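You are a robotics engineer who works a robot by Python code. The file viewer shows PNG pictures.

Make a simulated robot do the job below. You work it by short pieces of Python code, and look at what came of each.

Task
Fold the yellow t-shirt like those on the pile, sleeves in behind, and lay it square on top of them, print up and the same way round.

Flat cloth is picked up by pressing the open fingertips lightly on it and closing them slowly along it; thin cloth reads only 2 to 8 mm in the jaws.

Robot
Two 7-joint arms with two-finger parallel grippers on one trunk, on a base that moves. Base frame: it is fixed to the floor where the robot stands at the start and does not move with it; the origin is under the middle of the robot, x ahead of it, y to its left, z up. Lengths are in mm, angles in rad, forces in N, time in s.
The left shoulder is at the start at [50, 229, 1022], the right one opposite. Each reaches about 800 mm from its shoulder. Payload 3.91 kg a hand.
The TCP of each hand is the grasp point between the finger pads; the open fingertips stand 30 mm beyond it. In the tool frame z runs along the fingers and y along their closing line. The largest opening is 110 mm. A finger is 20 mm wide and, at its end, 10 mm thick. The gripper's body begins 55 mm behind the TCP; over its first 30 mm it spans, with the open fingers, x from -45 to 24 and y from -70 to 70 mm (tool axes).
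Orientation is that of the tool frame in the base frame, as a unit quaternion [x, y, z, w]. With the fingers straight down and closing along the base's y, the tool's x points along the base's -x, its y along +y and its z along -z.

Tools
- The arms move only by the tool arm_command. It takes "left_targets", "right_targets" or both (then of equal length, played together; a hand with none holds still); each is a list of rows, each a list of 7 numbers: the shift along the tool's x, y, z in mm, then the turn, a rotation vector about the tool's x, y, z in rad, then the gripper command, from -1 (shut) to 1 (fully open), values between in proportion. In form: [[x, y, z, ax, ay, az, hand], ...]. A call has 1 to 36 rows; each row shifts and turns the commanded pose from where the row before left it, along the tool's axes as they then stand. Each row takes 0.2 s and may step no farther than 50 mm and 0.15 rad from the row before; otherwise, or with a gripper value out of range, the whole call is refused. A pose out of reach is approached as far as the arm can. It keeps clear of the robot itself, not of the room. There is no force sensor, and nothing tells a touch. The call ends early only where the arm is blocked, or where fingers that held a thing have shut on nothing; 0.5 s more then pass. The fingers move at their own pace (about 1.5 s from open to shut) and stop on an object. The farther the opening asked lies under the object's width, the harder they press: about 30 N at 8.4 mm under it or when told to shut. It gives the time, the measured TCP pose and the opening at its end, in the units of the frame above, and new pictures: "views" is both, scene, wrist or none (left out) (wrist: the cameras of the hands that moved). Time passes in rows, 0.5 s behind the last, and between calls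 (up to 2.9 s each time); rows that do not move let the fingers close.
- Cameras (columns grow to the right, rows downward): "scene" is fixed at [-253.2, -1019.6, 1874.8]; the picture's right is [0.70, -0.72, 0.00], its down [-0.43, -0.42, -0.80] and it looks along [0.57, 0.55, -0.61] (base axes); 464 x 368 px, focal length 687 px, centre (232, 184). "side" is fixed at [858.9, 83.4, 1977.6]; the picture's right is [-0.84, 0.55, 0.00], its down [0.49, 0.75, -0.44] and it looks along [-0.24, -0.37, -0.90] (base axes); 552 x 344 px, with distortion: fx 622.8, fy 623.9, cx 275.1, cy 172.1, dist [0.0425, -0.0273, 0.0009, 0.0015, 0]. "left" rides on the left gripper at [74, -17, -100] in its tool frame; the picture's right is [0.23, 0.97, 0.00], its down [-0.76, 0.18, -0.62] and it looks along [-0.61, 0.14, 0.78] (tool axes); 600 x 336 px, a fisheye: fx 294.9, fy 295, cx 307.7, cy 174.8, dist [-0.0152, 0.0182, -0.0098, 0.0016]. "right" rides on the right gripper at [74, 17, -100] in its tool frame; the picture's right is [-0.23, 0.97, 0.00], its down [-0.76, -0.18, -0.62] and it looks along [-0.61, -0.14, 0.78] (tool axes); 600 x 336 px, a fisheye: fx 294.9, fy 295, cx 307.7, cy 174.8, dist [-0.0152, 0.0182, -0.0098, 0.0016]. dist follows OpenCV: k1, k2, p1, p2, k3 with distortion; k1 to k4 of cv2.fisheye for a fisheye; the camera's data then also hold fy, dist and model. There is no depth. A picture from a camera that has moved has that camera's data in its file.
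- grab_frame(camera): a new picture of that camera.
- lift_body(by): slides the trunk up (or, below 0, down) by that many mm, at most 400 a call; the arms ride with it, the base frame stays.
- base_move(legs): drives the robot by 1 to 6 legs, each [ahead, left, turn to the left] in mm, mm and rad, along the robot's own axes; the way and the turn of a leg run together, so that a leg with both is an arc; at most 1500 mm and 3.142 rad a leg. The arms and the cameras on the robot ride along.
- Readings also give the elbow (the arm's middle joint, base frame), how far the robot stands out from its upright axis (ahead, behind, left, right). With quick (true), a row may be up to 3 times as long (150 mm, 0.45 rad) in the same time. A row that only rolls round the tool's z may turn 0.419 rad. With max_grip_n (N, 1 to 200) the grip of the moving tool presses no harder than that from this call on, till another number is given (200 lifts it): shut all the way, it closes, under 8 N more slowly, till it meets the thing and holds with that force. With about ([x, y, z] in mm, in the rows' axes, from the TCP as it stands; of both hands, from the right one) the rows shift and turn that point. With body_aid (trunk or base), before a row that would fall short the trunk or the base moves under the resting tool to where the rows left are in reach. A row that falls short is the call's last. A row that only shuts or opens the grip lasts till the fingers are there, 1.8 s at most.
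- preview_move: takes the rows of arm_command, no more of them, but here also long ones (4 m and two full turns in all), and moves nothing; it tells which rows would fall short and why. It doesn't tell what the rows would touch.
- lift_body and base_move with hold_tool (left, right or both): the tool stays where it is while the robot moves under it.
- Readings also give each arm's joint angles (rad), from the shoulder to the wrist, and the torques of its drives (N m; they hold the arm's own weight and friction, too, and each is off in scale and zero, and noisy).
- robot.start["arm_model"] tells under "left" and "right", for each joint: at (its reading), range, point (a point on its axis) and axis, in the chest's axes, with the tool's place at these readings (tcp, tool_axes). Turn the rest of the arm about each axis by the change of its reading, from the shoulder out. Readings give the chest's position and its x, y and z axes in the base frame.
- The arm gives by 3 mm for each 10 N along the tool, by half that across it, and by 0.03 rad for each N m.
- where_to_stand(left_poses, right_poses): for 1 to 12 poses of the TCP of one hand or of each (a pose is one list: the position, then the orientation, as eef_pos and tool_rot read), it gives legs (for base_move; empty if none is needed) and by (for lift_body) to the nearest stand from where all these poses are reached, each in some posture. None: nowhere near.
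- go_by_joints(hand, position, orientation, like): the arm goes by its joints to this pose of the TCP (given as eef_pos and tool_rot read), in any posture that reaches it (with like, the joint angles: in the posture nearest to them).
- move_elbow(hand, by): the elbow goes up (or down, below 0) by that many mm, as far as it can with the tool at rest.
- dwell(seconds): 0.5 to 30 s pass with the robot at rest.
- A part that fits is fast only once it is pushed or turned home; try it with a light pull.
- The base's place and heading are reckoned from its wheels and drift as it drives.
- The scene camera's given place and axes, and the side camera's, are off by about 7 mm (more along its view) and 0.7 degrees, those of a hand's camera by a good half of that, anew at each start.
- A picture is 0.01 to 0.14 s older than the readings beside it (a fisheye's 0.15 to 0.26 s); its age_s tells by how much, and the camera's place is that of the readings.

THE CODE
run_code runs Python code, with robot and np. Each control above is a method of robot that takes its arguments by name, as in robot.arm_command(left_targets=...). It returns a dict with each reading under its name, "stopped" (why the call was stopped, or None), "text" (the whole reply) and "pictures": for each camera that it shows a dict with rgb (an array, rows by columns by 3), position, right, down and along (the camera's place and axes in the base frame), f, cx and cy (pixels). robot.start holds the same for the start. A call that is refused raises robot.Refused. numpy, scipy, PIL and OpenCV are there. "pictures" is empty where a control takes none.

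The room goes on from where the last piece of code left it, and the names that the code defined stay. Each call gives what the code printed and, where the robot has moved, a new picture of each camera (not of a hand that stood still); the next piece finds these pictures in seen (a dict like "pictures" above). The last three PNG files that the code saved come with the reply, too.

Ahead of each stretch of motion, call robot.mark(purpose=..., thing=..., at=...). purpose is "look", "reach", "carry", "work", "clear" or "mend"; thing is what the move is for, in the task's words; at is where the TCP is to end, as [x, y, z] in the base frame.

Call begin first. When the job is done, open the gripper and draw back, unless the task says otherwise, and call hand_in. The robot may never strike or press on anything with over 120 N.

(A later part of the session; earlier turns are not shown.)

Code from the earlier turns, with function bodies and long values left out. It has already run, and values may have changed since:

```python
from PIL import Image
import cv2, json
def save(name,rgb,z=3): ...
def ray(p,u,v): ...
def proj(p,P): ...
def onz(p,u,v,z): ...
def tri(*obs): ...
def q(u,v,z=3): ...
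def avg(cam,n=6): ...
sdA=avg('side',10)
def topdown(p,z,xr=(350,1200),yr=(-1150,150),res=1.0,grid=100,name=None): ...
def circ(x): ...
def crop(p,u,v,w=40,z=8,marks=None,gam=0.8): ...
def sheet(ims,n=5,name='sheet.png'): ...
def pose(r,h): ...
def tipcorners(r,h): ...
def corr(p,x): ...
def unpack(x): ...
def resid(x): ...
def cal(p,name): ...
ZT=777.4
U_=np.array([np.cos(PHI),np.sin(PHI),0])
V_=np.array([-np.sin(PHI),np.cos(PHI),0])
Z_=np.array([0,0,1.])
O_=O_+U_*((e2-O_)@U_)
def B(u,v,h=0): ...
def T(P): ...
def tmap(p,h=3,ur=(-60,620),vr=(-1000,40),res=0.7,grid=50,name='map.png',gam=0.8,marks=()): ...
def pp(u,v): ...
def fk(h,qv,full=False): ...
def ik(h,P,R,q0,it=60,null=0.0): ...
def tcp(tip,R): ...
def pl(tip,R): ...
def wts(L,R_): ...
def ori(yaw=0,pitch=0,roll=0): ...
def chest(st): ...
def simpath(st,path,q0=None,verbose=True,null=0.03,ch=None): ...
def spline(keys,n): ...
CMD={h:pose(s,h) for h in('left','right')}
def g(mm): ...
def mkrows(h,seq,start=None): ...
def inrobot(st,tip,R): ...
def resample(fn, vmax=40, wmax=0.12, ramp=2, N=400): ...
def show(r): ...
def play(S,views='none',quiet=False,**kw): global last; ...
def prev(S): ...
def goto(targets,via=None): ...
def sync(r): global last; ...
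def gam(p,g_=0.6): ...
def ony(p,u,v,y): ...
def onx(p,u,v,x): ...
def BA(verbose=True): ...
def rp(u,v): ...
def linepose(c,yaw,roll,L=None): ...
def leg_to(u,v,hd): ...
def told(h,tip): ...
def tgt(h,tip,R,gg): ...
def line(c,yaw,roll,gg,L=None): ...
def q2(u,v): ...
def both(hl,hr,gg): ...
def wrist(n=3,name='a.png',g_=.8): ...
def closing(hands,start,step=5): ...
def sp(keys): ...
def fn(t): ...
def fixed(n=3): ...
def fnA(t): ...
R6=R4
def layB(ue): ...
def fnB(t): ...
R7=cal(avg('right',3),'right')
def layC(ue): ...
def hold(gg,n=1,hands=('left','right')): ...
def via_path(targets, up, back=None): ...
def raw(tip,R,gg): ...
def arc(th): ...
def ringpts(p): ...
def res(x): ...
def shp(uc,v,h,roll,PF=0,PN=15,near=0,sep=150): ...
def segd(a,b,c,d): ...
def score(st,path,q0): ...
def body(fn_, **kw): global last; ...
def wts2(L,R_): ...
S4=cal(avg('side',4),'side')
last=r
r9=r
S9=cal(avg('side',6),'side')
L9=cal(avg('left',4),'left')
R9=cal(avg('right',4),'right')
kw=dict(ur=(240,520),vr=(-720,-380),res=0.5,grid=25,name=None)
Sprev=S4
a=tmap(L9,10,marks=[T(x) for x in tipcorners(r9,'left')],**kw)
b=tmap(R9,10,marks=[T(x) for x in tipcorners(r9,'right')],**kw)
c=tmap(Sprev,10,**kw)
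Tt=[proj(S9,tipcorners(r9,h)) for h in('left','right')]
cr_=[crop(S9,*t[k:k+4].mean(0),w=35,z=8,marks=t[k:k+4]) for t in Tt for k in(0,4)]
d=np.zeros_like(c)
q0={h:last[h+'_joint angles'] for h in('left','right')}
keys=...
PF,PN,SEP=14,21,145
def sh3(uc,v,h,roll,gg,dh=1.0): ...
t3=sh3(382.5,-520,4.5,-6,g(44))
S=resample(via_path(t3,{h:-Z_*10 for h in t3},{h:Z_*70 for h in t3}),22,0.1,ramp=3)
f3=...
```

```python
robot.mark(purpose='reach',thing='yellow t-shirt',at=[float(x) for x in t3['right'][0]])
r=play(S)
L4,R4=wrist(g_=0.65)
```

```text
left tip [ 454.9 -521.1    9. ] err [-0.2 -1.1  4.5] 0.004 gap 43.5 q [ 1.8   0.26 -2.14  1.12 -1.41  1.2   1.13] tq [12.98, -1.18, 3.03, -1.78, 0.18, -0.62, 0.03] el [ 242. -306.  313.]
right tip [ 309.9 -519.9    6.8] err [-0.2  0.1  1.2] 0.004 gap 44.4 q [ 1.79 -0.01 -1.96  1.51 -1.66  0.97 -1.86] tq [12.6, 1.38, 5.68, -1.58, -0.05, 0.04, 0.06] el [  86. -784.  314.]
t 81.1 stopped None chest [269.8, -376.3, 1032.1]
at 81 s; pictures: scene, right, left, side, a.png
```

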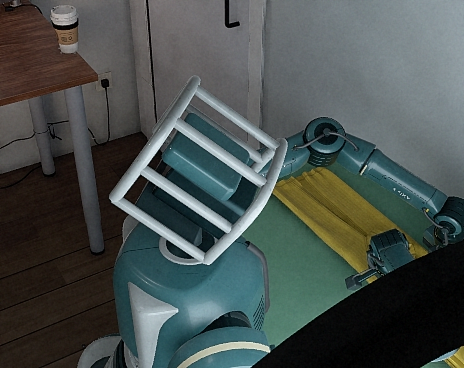

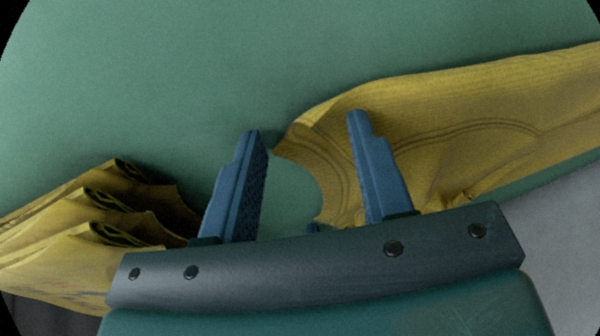

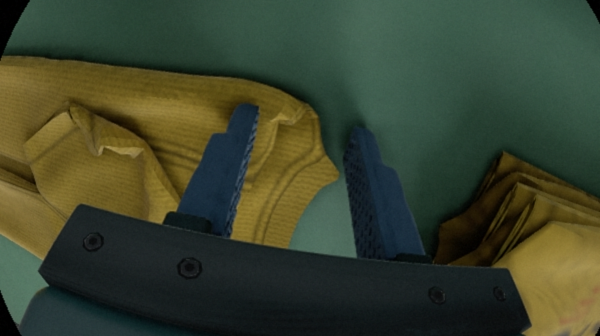

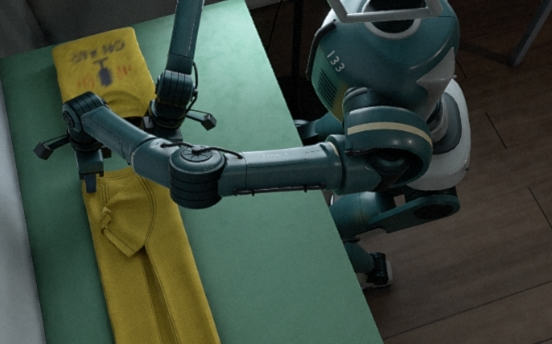

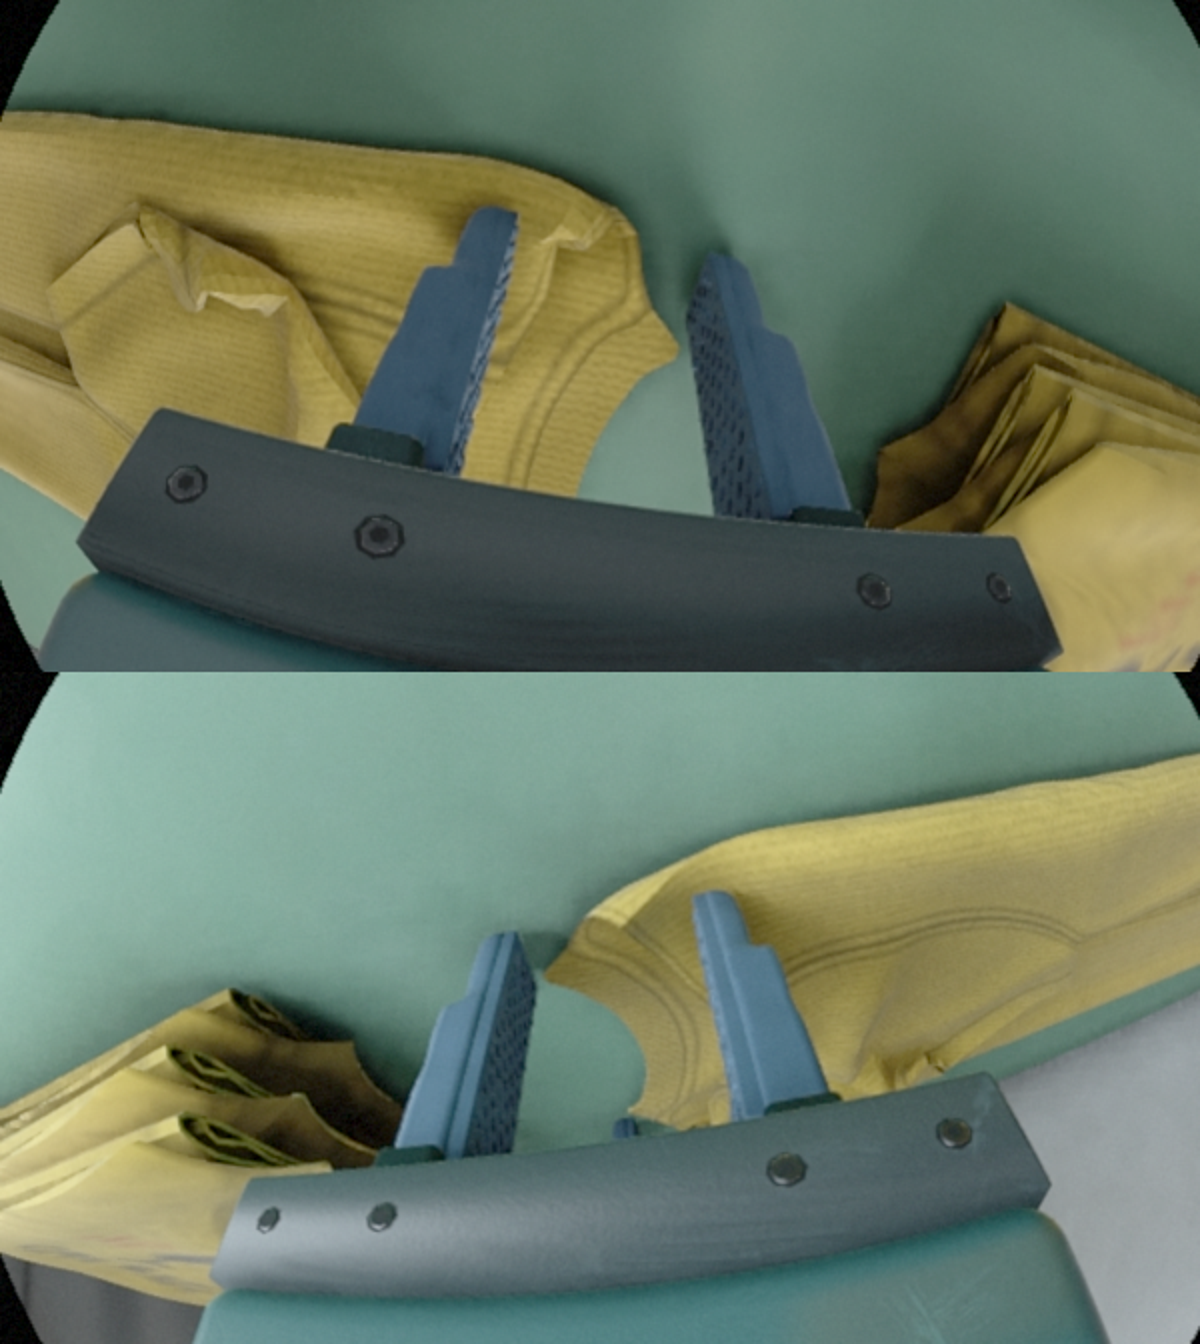

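```python
def yv(R): return R[:,1]*np.sign(R[:,1]@V_)
Q={h:CMD[h][0]+30*CMD[h][1][:,2]+22*yv(CMD[h][1])+Z_*dz for h,dz in(('left',1.5),('right',-1.5))}
S=[]
for gap,eff in [(39,39),(34,34),(29,29),(24,24),(19,19),(15,14),(0,8),(0,5),(0,5)]:
    roll=-6-6*(44-eff)/39;o={}
    for h,(t,R) in shp(0,0,0,roll,PF,PN).items():
        o[h]=(Q[h]-eff/2*yv(R)-30*R[:,2],R,g(gap))
    S.append(o)
robot.mark(purpose='reach',thing='yellow t-shirt',at=[float(x) for x in S[-1]['right'][0]])
r=play(S)
L4,R4=wrist(g_=0.65)
```

```text
left tip [ 454.6 -501.     8.6] err [-0.5 -0.6  0.7] 0.005 gap 2.4 q [ 1.81  0.24 -2.18  1.11 -1.43  1.28  1.12] tq [14.27, -1.17, 3.48, -3.36, -0.01, -0.1, 0.07] el [ 241. -312.  315.]
right tip [ 310.1 -500.8    7.6] err [ 0.1 -0.2  1.8] 0.006 gap 2.4 q [ 1.75  0.01 -1.93  1.51 -1.66  0.9  -1.85] tq [10.84, 1.62, 5.35, -1.08, 0.19, 0.0, 0.02] el [  87. -789.  304.]
t 83.3 stopped None chest [270.2, -376.5, 1032.0]
at 83 s; pictures: scene, right, left, side, a.png
```

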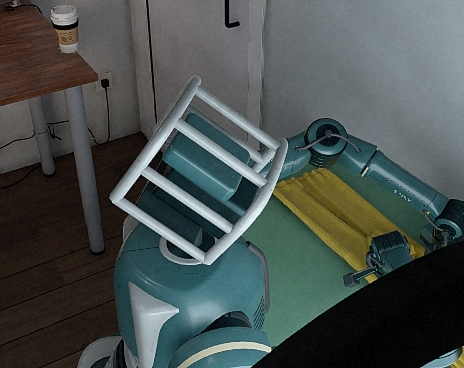

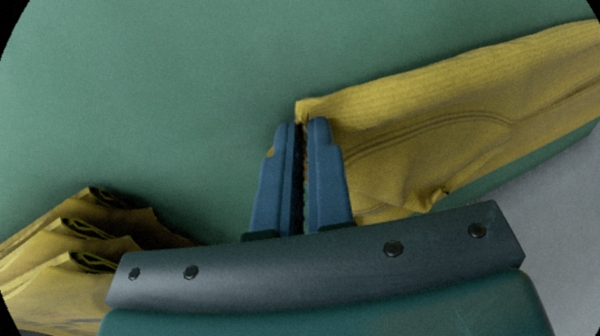

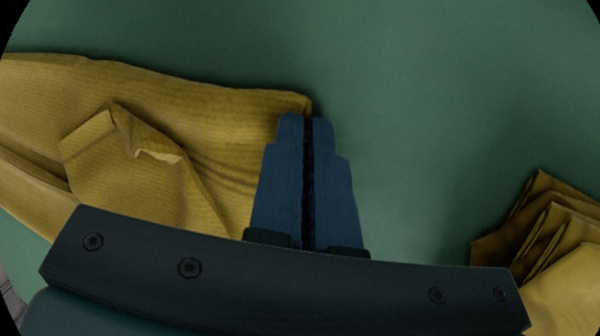

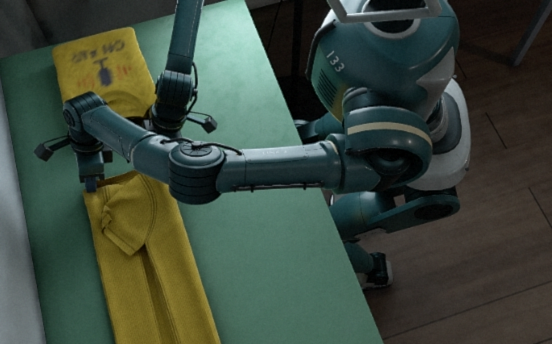

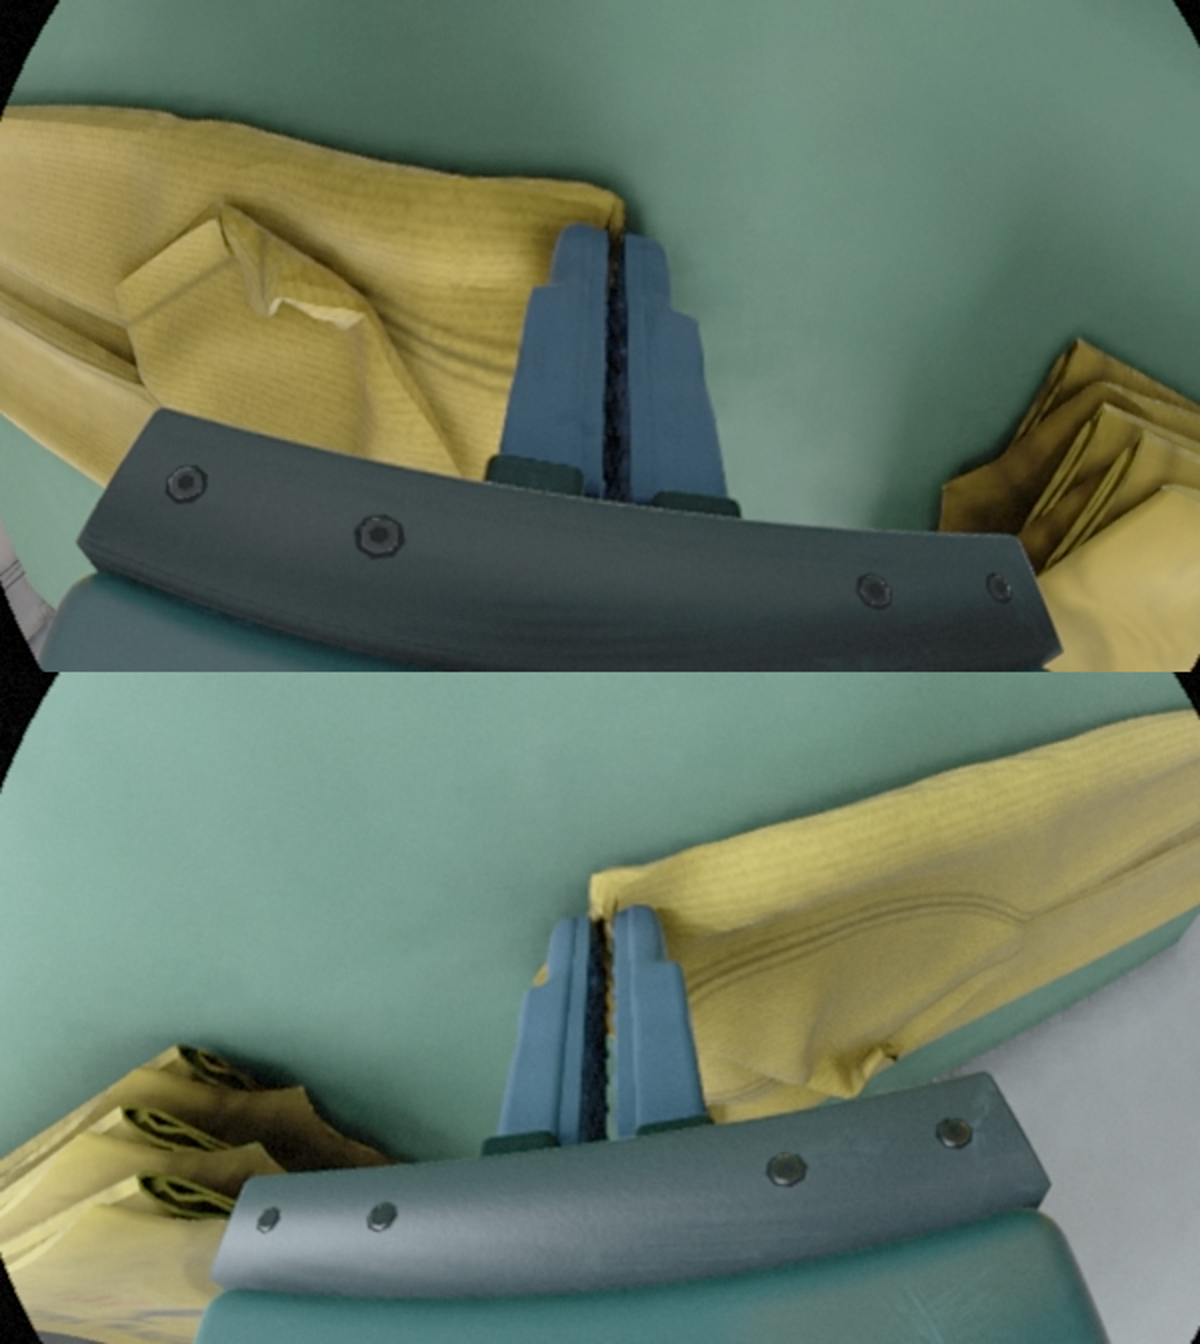

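```python
S10=cal(avg('side',4),'side')
f3a=sp([(382.5,-500.5,7,-12),(380,-506,50,-7),(376,-520,100,1),(373,-535,150,10)])
def fn(t):
    k=f3a(t);return sh3(*k,-1,dh=-1*(1-t))
S=resample(fn,24,0.1);print(len(S),prev(S))
robot.mark(purpose='carry',thing='yellow t-shirt',at=[float(x) for x in S[-1]['right'][0]])
r=play(S)
L4,R4=wrist(g_=0.65);S4=cal(avg('side',4),'side')
Image.fromarray(np.hstack([gam(S10,.7)[60:344,20:260],gam(S4,.7)[60:344,20:260]])).resize((480*3,284*3),Image.BICUBIC).save('side.png')
```

```text
9 every row is in reach
left tip [ 445.1 -535.7  150.2] err [-0.5 -0.8  0.2] 0.005 gap 2.4 q [ 2.01  0.44 -1.99  1.25 -1.26  1.24  1.09] tq [15.16, -1.53, 5.05, -3.27, -0.04, -0.66, 0.06] el [ 225. -249.  372.]
right tip [ 300.6 -535.2  150.3] err [ 0.  -0.2  0.2] 0.004 gap 2.4 q [ 2.08 -0.08 -1.83  1.43 -1.43  1.36 -2.03] tq [12.06, 4.67, 5.42, -3.62, -0.3, 0.05, 0.0] el [  62. -750.  401.]
t 85.6 stopped None chest [270.6, -376.6, 1032.3]
at 86 s; pictures: scene, right, left, side, a.png, side.png
```

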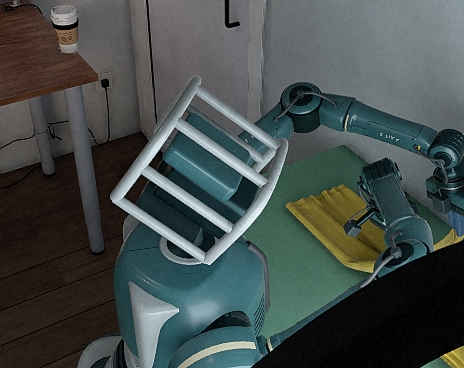

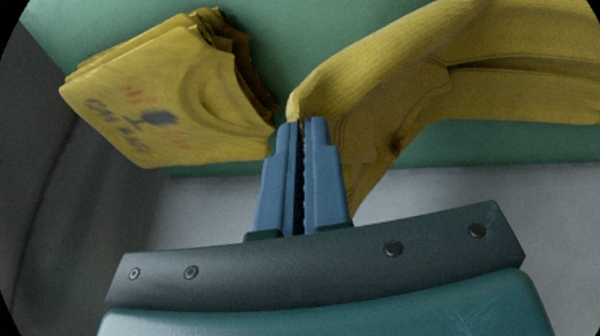

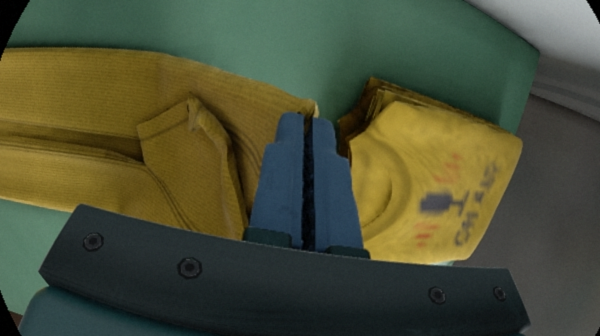

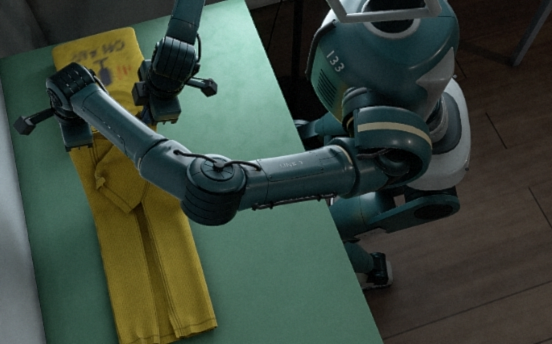

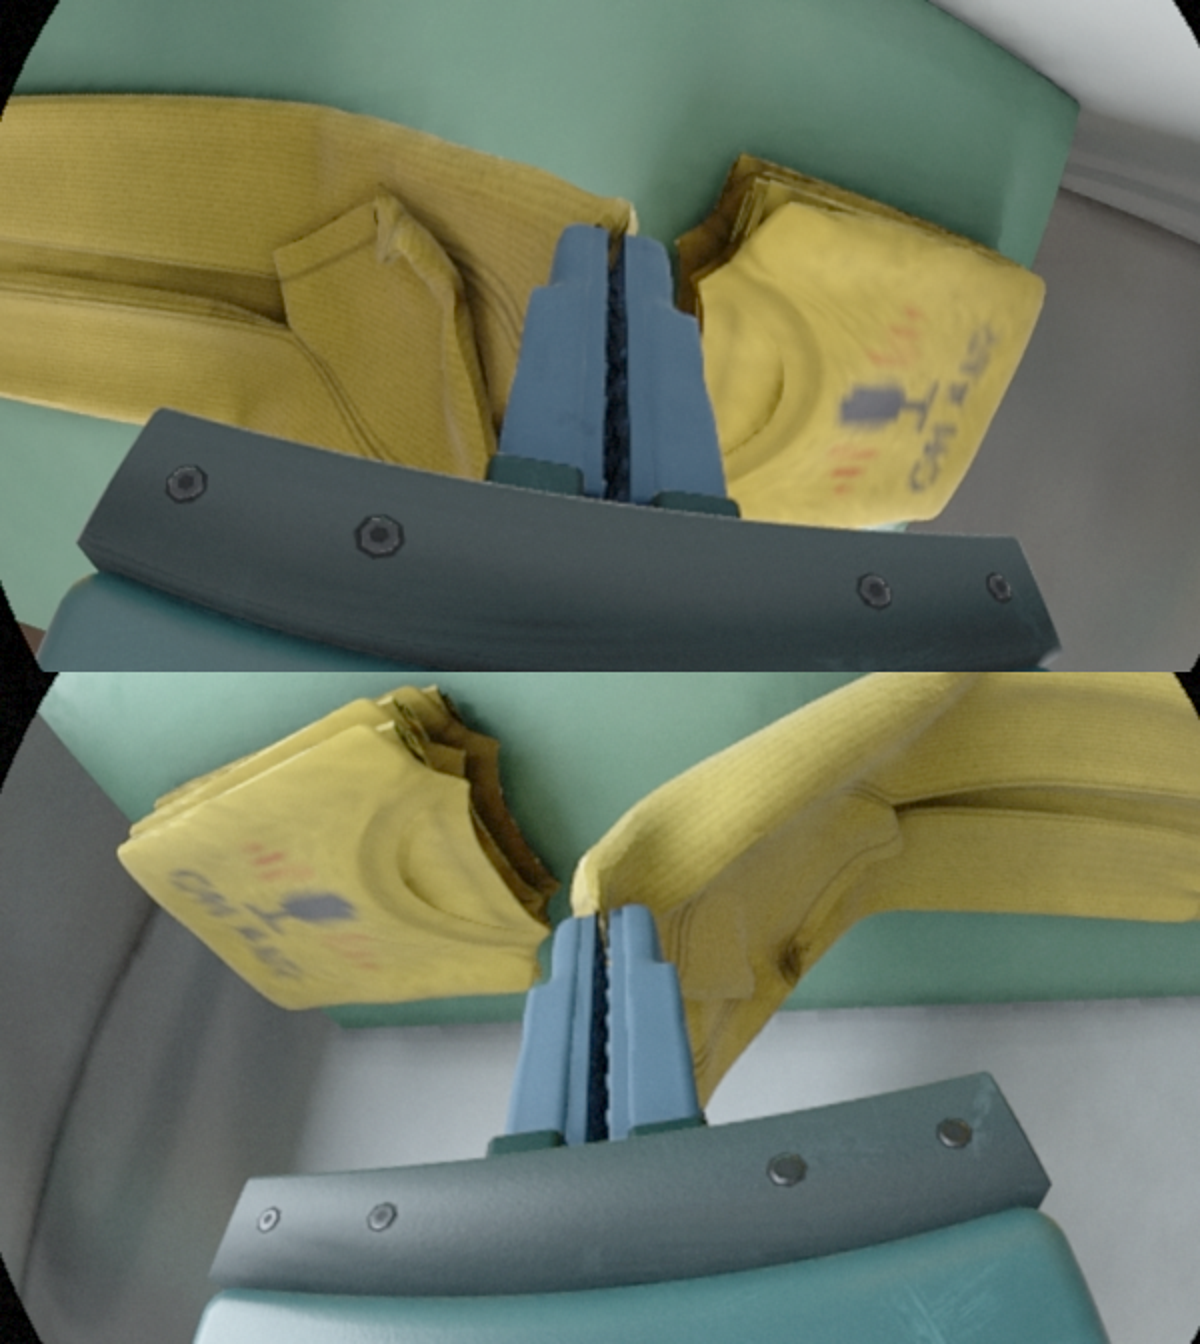

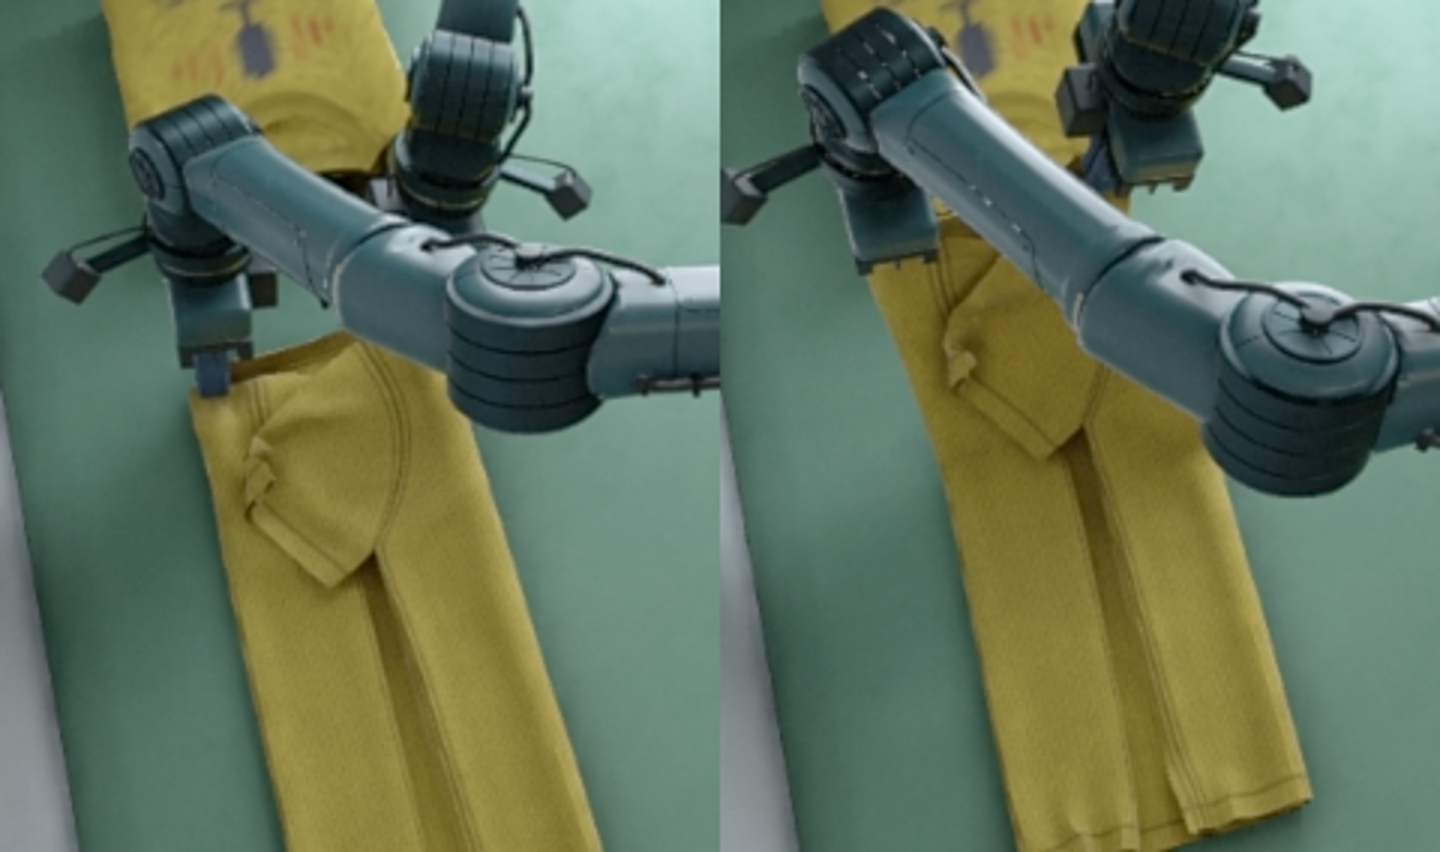

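```python
r11=last;L11,R11=L4,R4
for nm,a,b in [('mic',(873,406),(320,907-672)),('fold far',(1043,280),(285,1008-672)),('fold near',(945,518),(120,848-672)),('sh far',(795,203),(535,987-672)),('neck far',(699,277),(550,930-672))]:
    X,e=tri((L11,*q2(*a)),(R11,*q2(*b)));print(nm,T(X).round(),e)
kw=dict(ur=(230,510),vr=(-900,-570),res=0.5,grid=25,name=None)
a=tmap(L11,63,**kw);b=tmap(R11,63,**kw);c=tmap(cal(sdA,'side'),63,**kw);d=tmap(R7,63,**kw)
Image.fromarray(np.vstack([np.hstack([a,b]),np.hstack([c,d])])).save('m1.png')
```

```text
mic [ 366. -726.   58.] [2.2, 2.2]
fold far [ 463. -834.   60.] [0.4, 0.4]
fold near [ 283. -843.   61.] [6.1, 6.1]
sh far [ 461. -630.   58.] [5.5, 5.5]
neck far [ 417. -605.   49.] [1.5, 1.5]
at 86 s; pictures: m1.png
```

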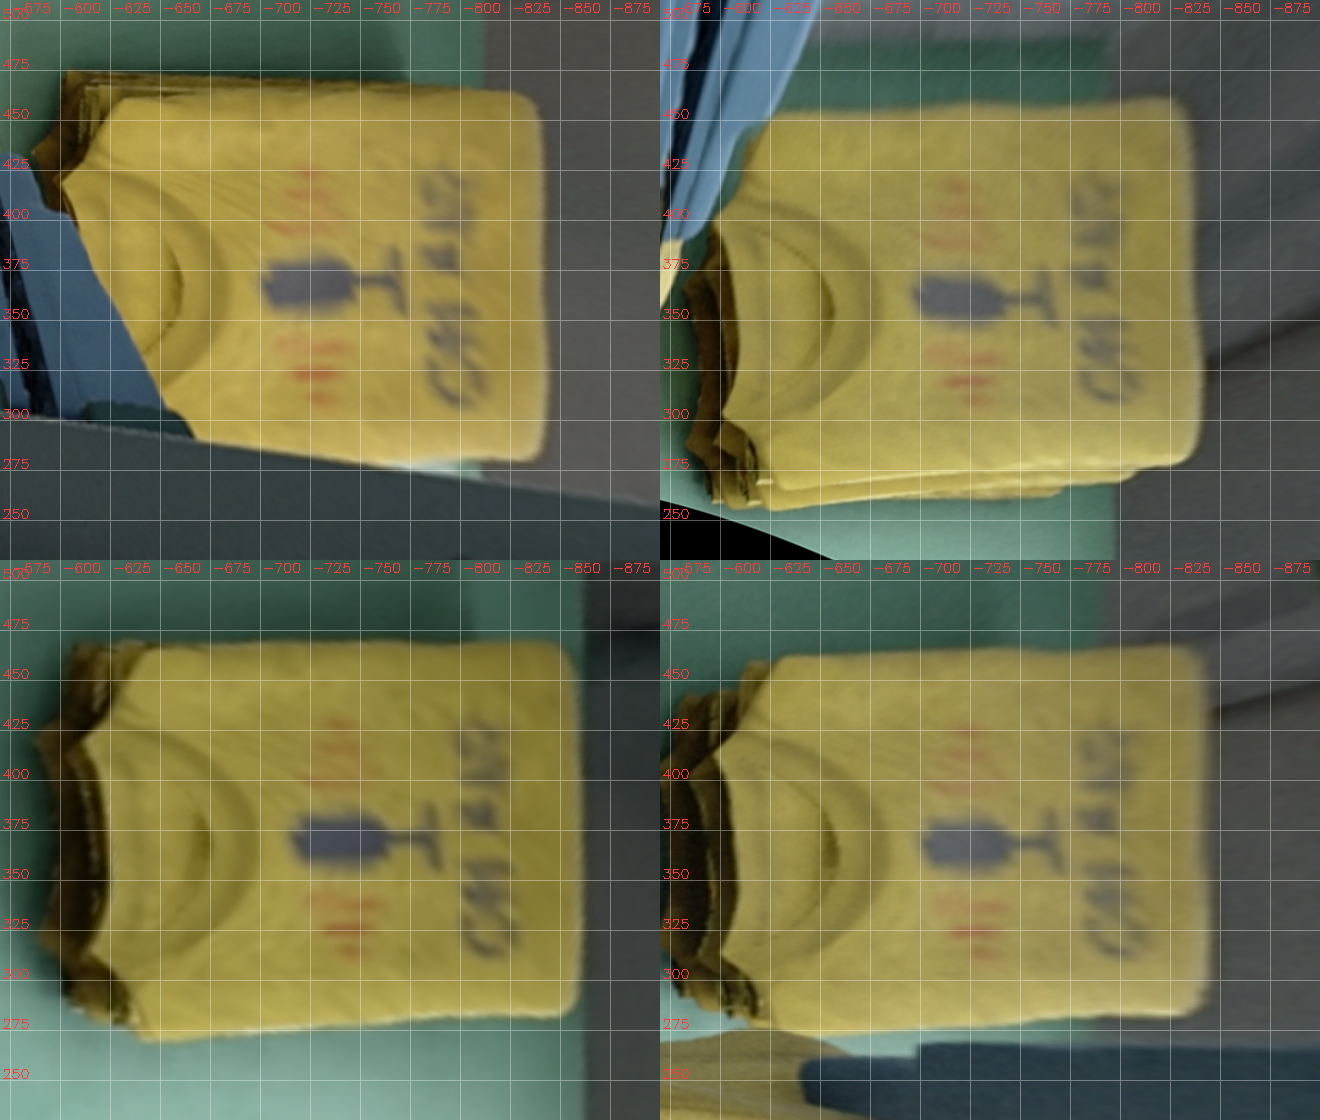

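```python
def sidemap(p,u,vr=(-900,-570),hr=(-20,100),res=0.25):
    vs=np.arange(vr[1],vr[0],-res);hs=np.arange(hr[1],hr[0],-res);Hh,Vv=np.meshgrid(hs,vs,indexing='ij')
    P=O_+u*U_+Vv.reshape(-1,1)*V_+(ZT+Hh.reshape(-1,1))*Z_
    uv=proj(p,P).reshape(Hh.shape+(2,)).astype(np.float32);im=cv2.remap(gam(p,.6),uv[...,0],uv[...,1],cv2.INTER_CUBIC)
    for y in range(vr[0],vr[1],25):
        c=int((vr[1]-y)/res);cv2.line(im,(c,0),(c,12),(255,0,0),1);cv2.putText(im,str(y),(c+2,24),0,0.45,(255,60,60),1)
    for y in range(hr[0],hr[1],20):
        c=int((hr[1]-y)/res);cv2.line(im,(0,c),(12,c),(255,0,0),1);cv2.putText(im,str(y),(14,c+4),0,0.45,(255,60,60),1)
    return im
Image.fromarray(np.vstack([sidemap(R9,274),sidemap(R11,274),sidemap(R6,276)])).save('m1.png')
```

```text
at 86 s; pictures: m1.png
```

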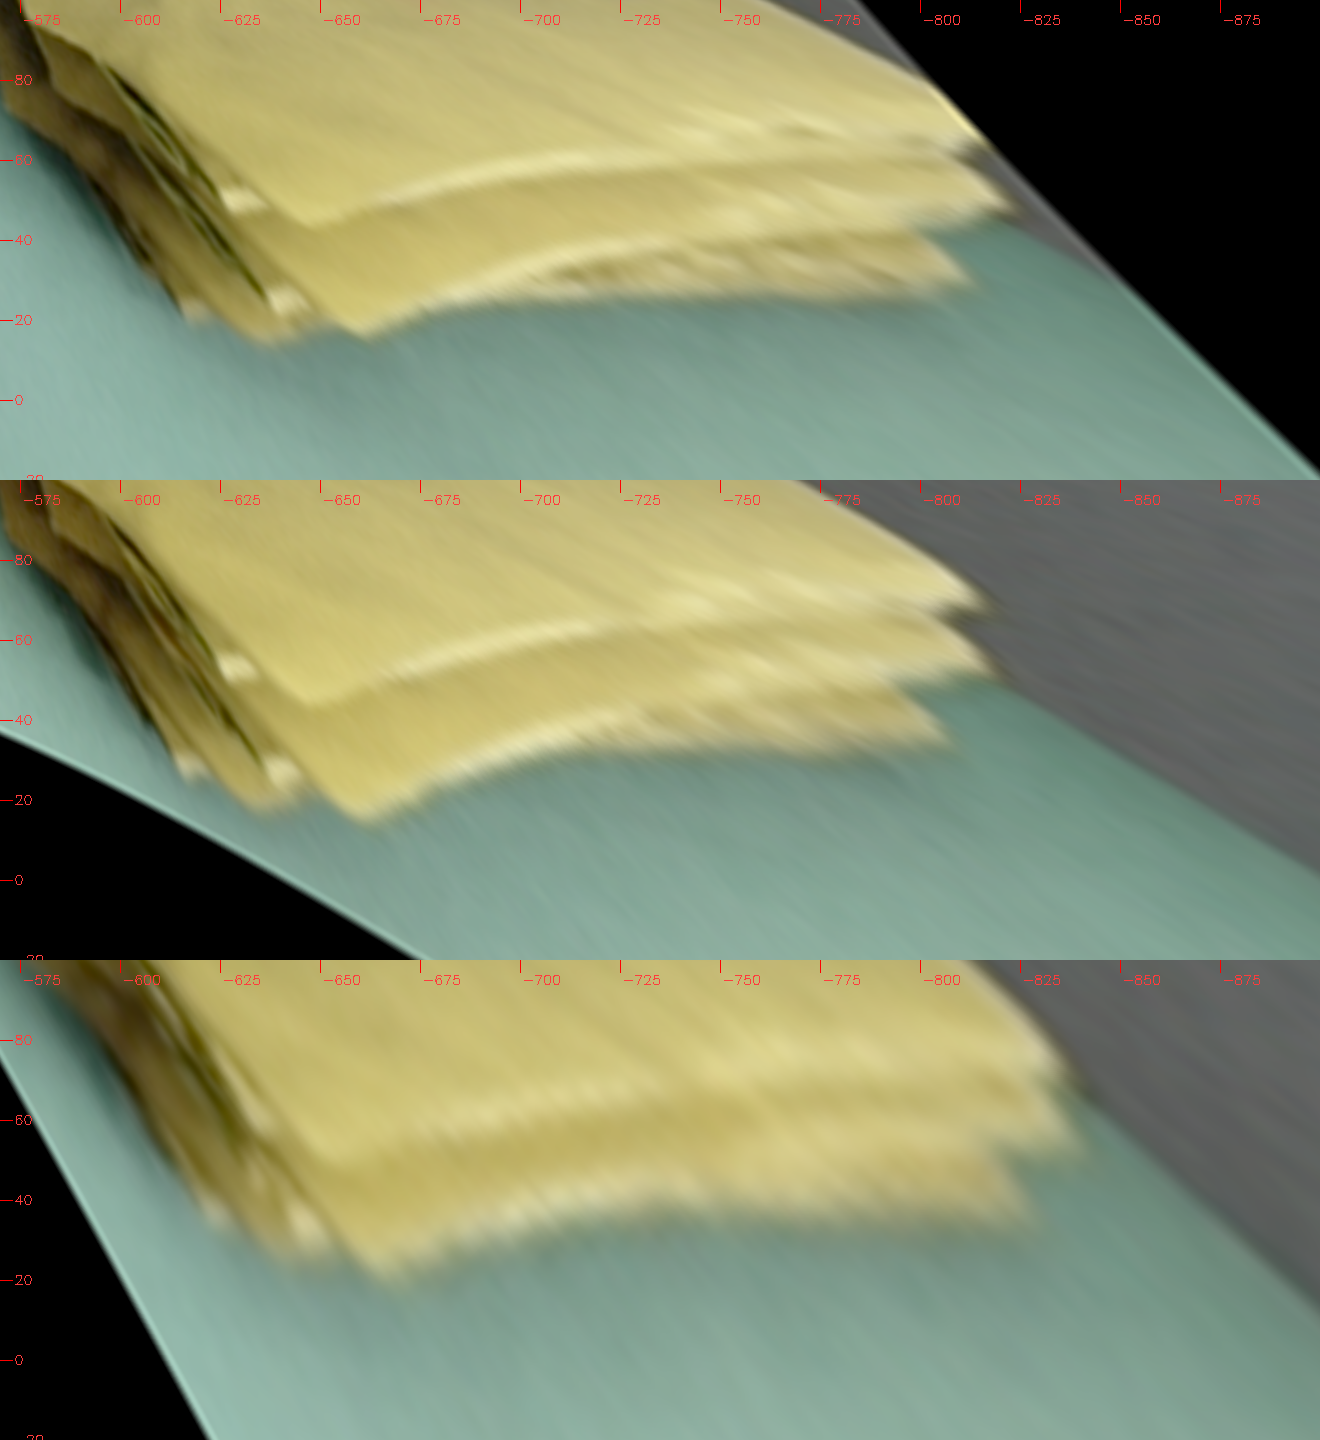

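```python
f3b=sp([(373,-535,150,10),(370,-562,240,22),(368,-595,325,34),(367,-632,400,47),(367,-672,452,58)])
S=resample(lambda t:sh3(*f3b(t),-1,dh=0),30,0.1);print(len(S),prev(S))
robot.mark(purpose='carry',thing='yellow t-shirt',at=[float(x) for x in S[-1]['right'][0]])
r=play(S)
L4,R4=wrist(g_=0.65);S4=cal(avg('side',4),'side');save('side.png',gam(S4,.7),3)
```

```text
13 every row is in reach
left tip [ 439.2 -673.1  451.4] err [-0.3 -1.1 -0.6] 0.004 gap 2.4 q [ 2.11  0.24 -1.52  0.7  -0.94  1.12  1.02] tq [14.45, -0.68, 4.28, -1.82, 0.56, -1.35, -0.03] el [ 204. -306.  414.]
right tip [ 294.3 -671.4  452.5] err [-0.3  0.6  0.4] 0.006 gap 2.4 q [ 2.52 -0.22 -1.96  0.94 -1.58  1.91 -2.92] tq [10.07, 6.82, 2.05, -5.53, -0.89, 0.16, -0.06] el [ -12. -684.  494.]
t 88.8 stopped None chest [270.7, -376.7, 1032.4]
at 89 s; pictures: scene, right, left, side, a.png, side.png
```

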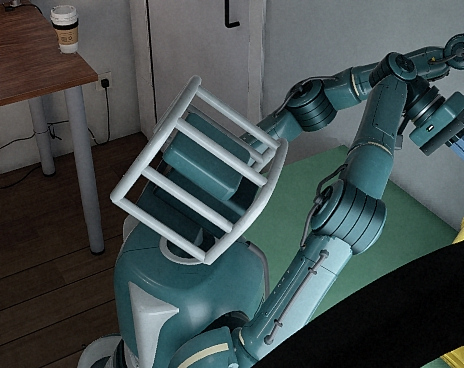

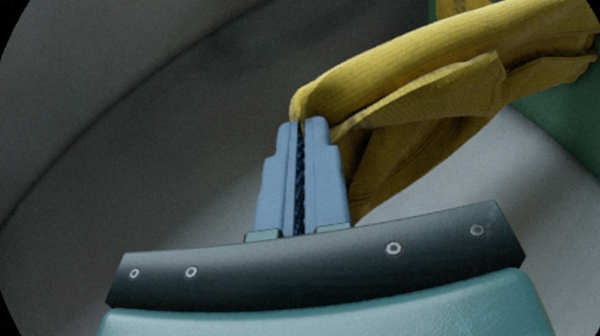

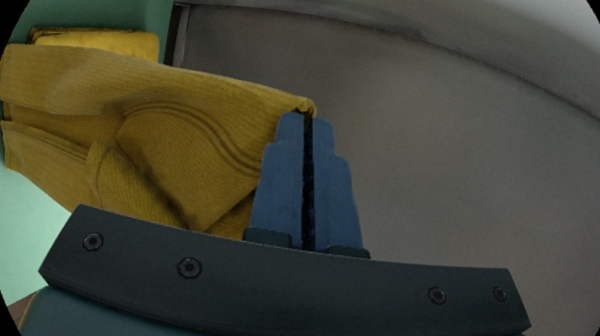

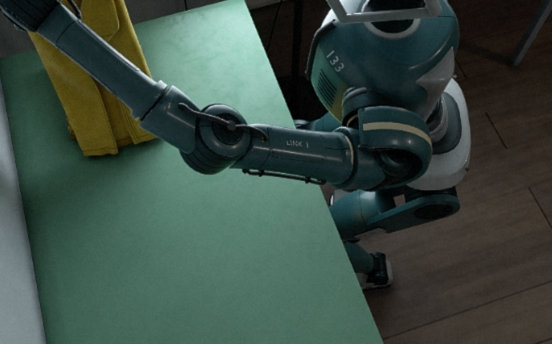

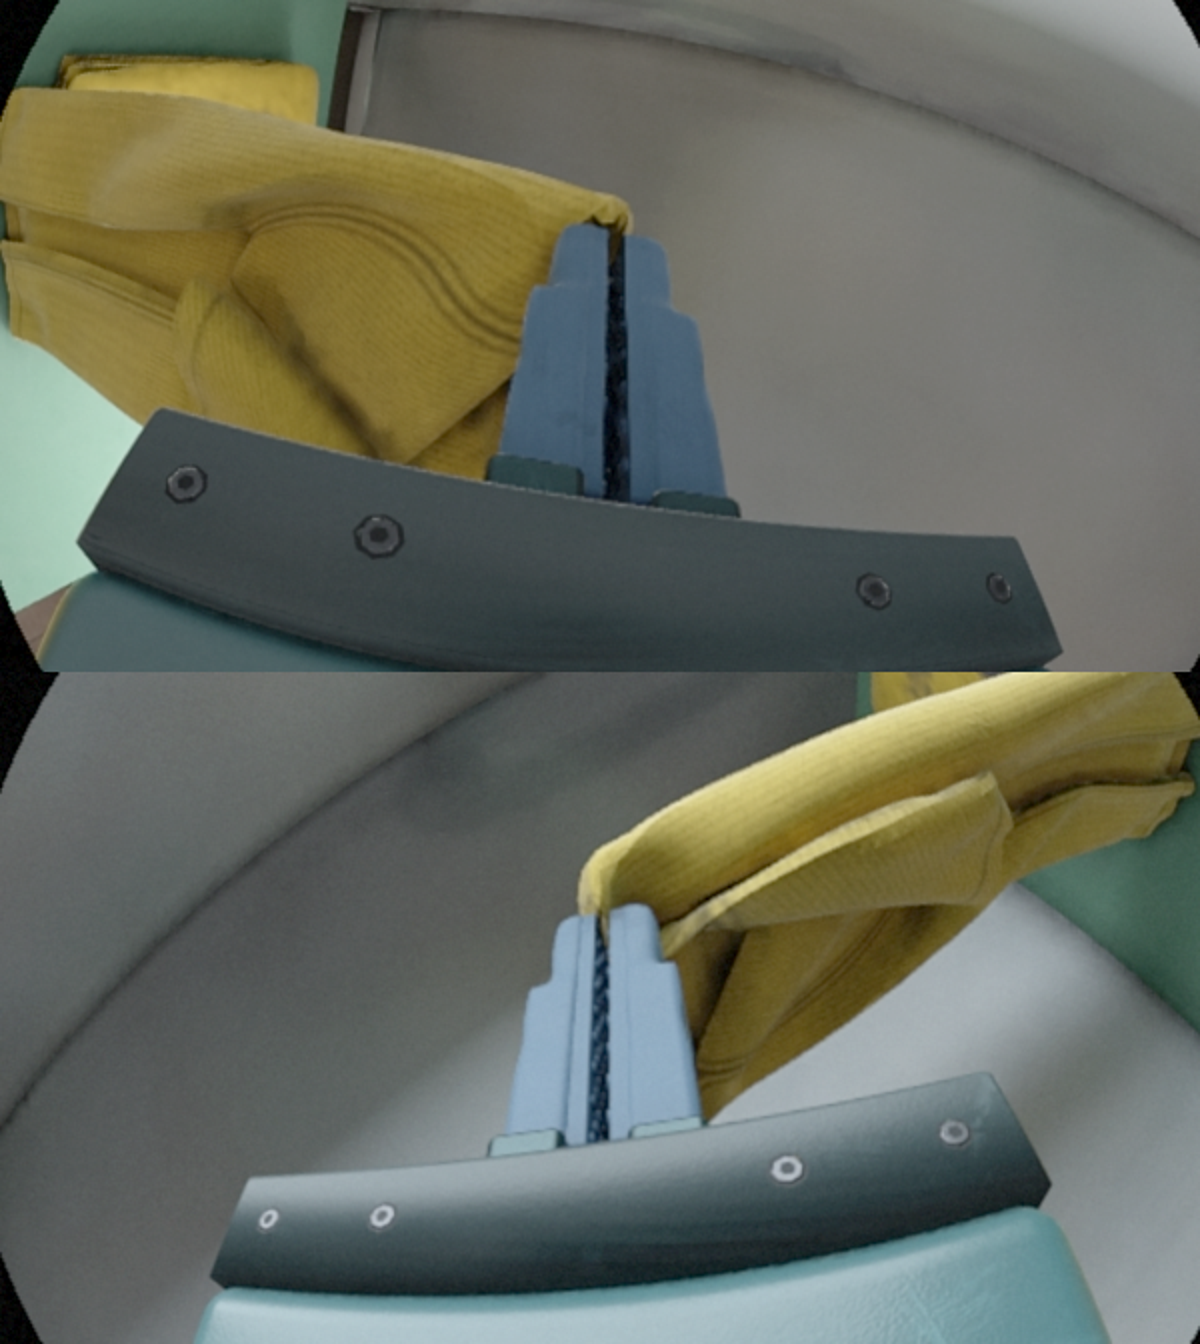

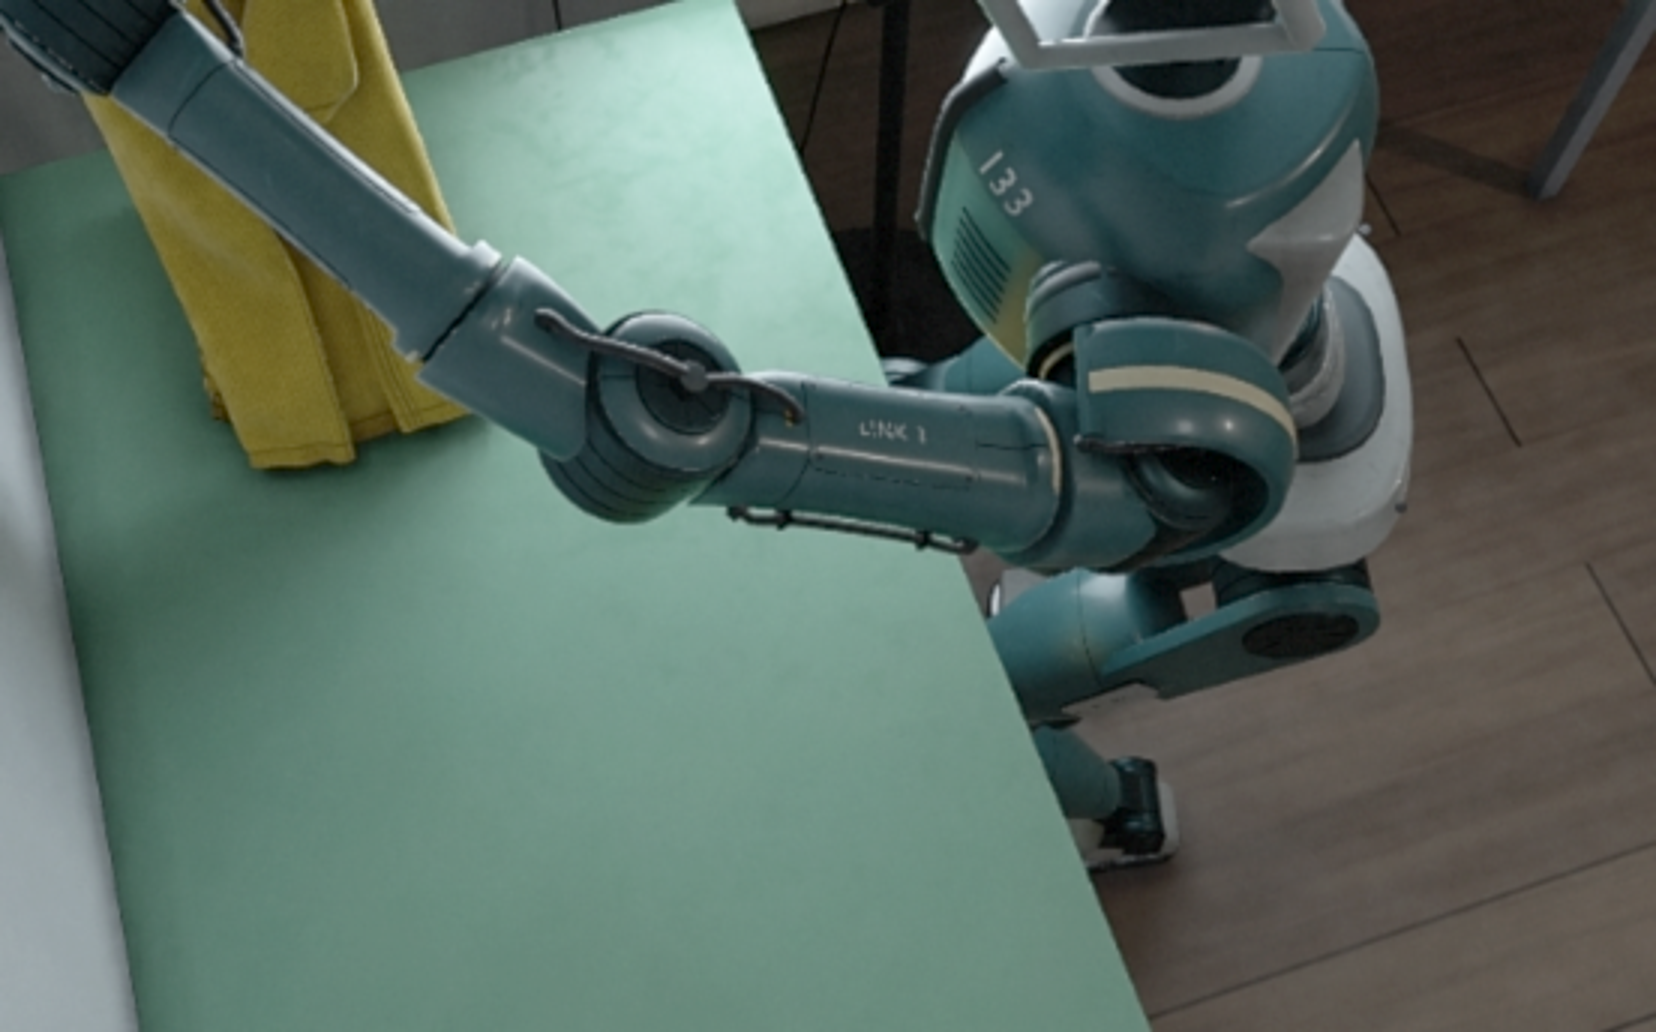

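```python
r12=last;L12,R12,S12=cal(avg('left',6),'left'),cal(avg('right',6),'right'),cal(avg('side',8),'side');C12=cal(avg('scene',4),'scene')
Image.fromarray(gam(L12,.55)[10:260,0:340]).resize((340*4,250*4),Image.BICUBIC).save('a.png')
Image.fromarray(gam(R12,.6)[0:250,260:600]).resize((340*4,250*4),Image.BICUBIC).save('b.png')
Image.fromarray(np.hstack([gam(S12,.6)[0:170,0:180],gam(C12,.7)[120:290,384:464]])).resize((260*6,170*6),Image.BICUBIC).save('c.png')
```

```text
at 89 s; pictures: a.png, b.png, c.png
```

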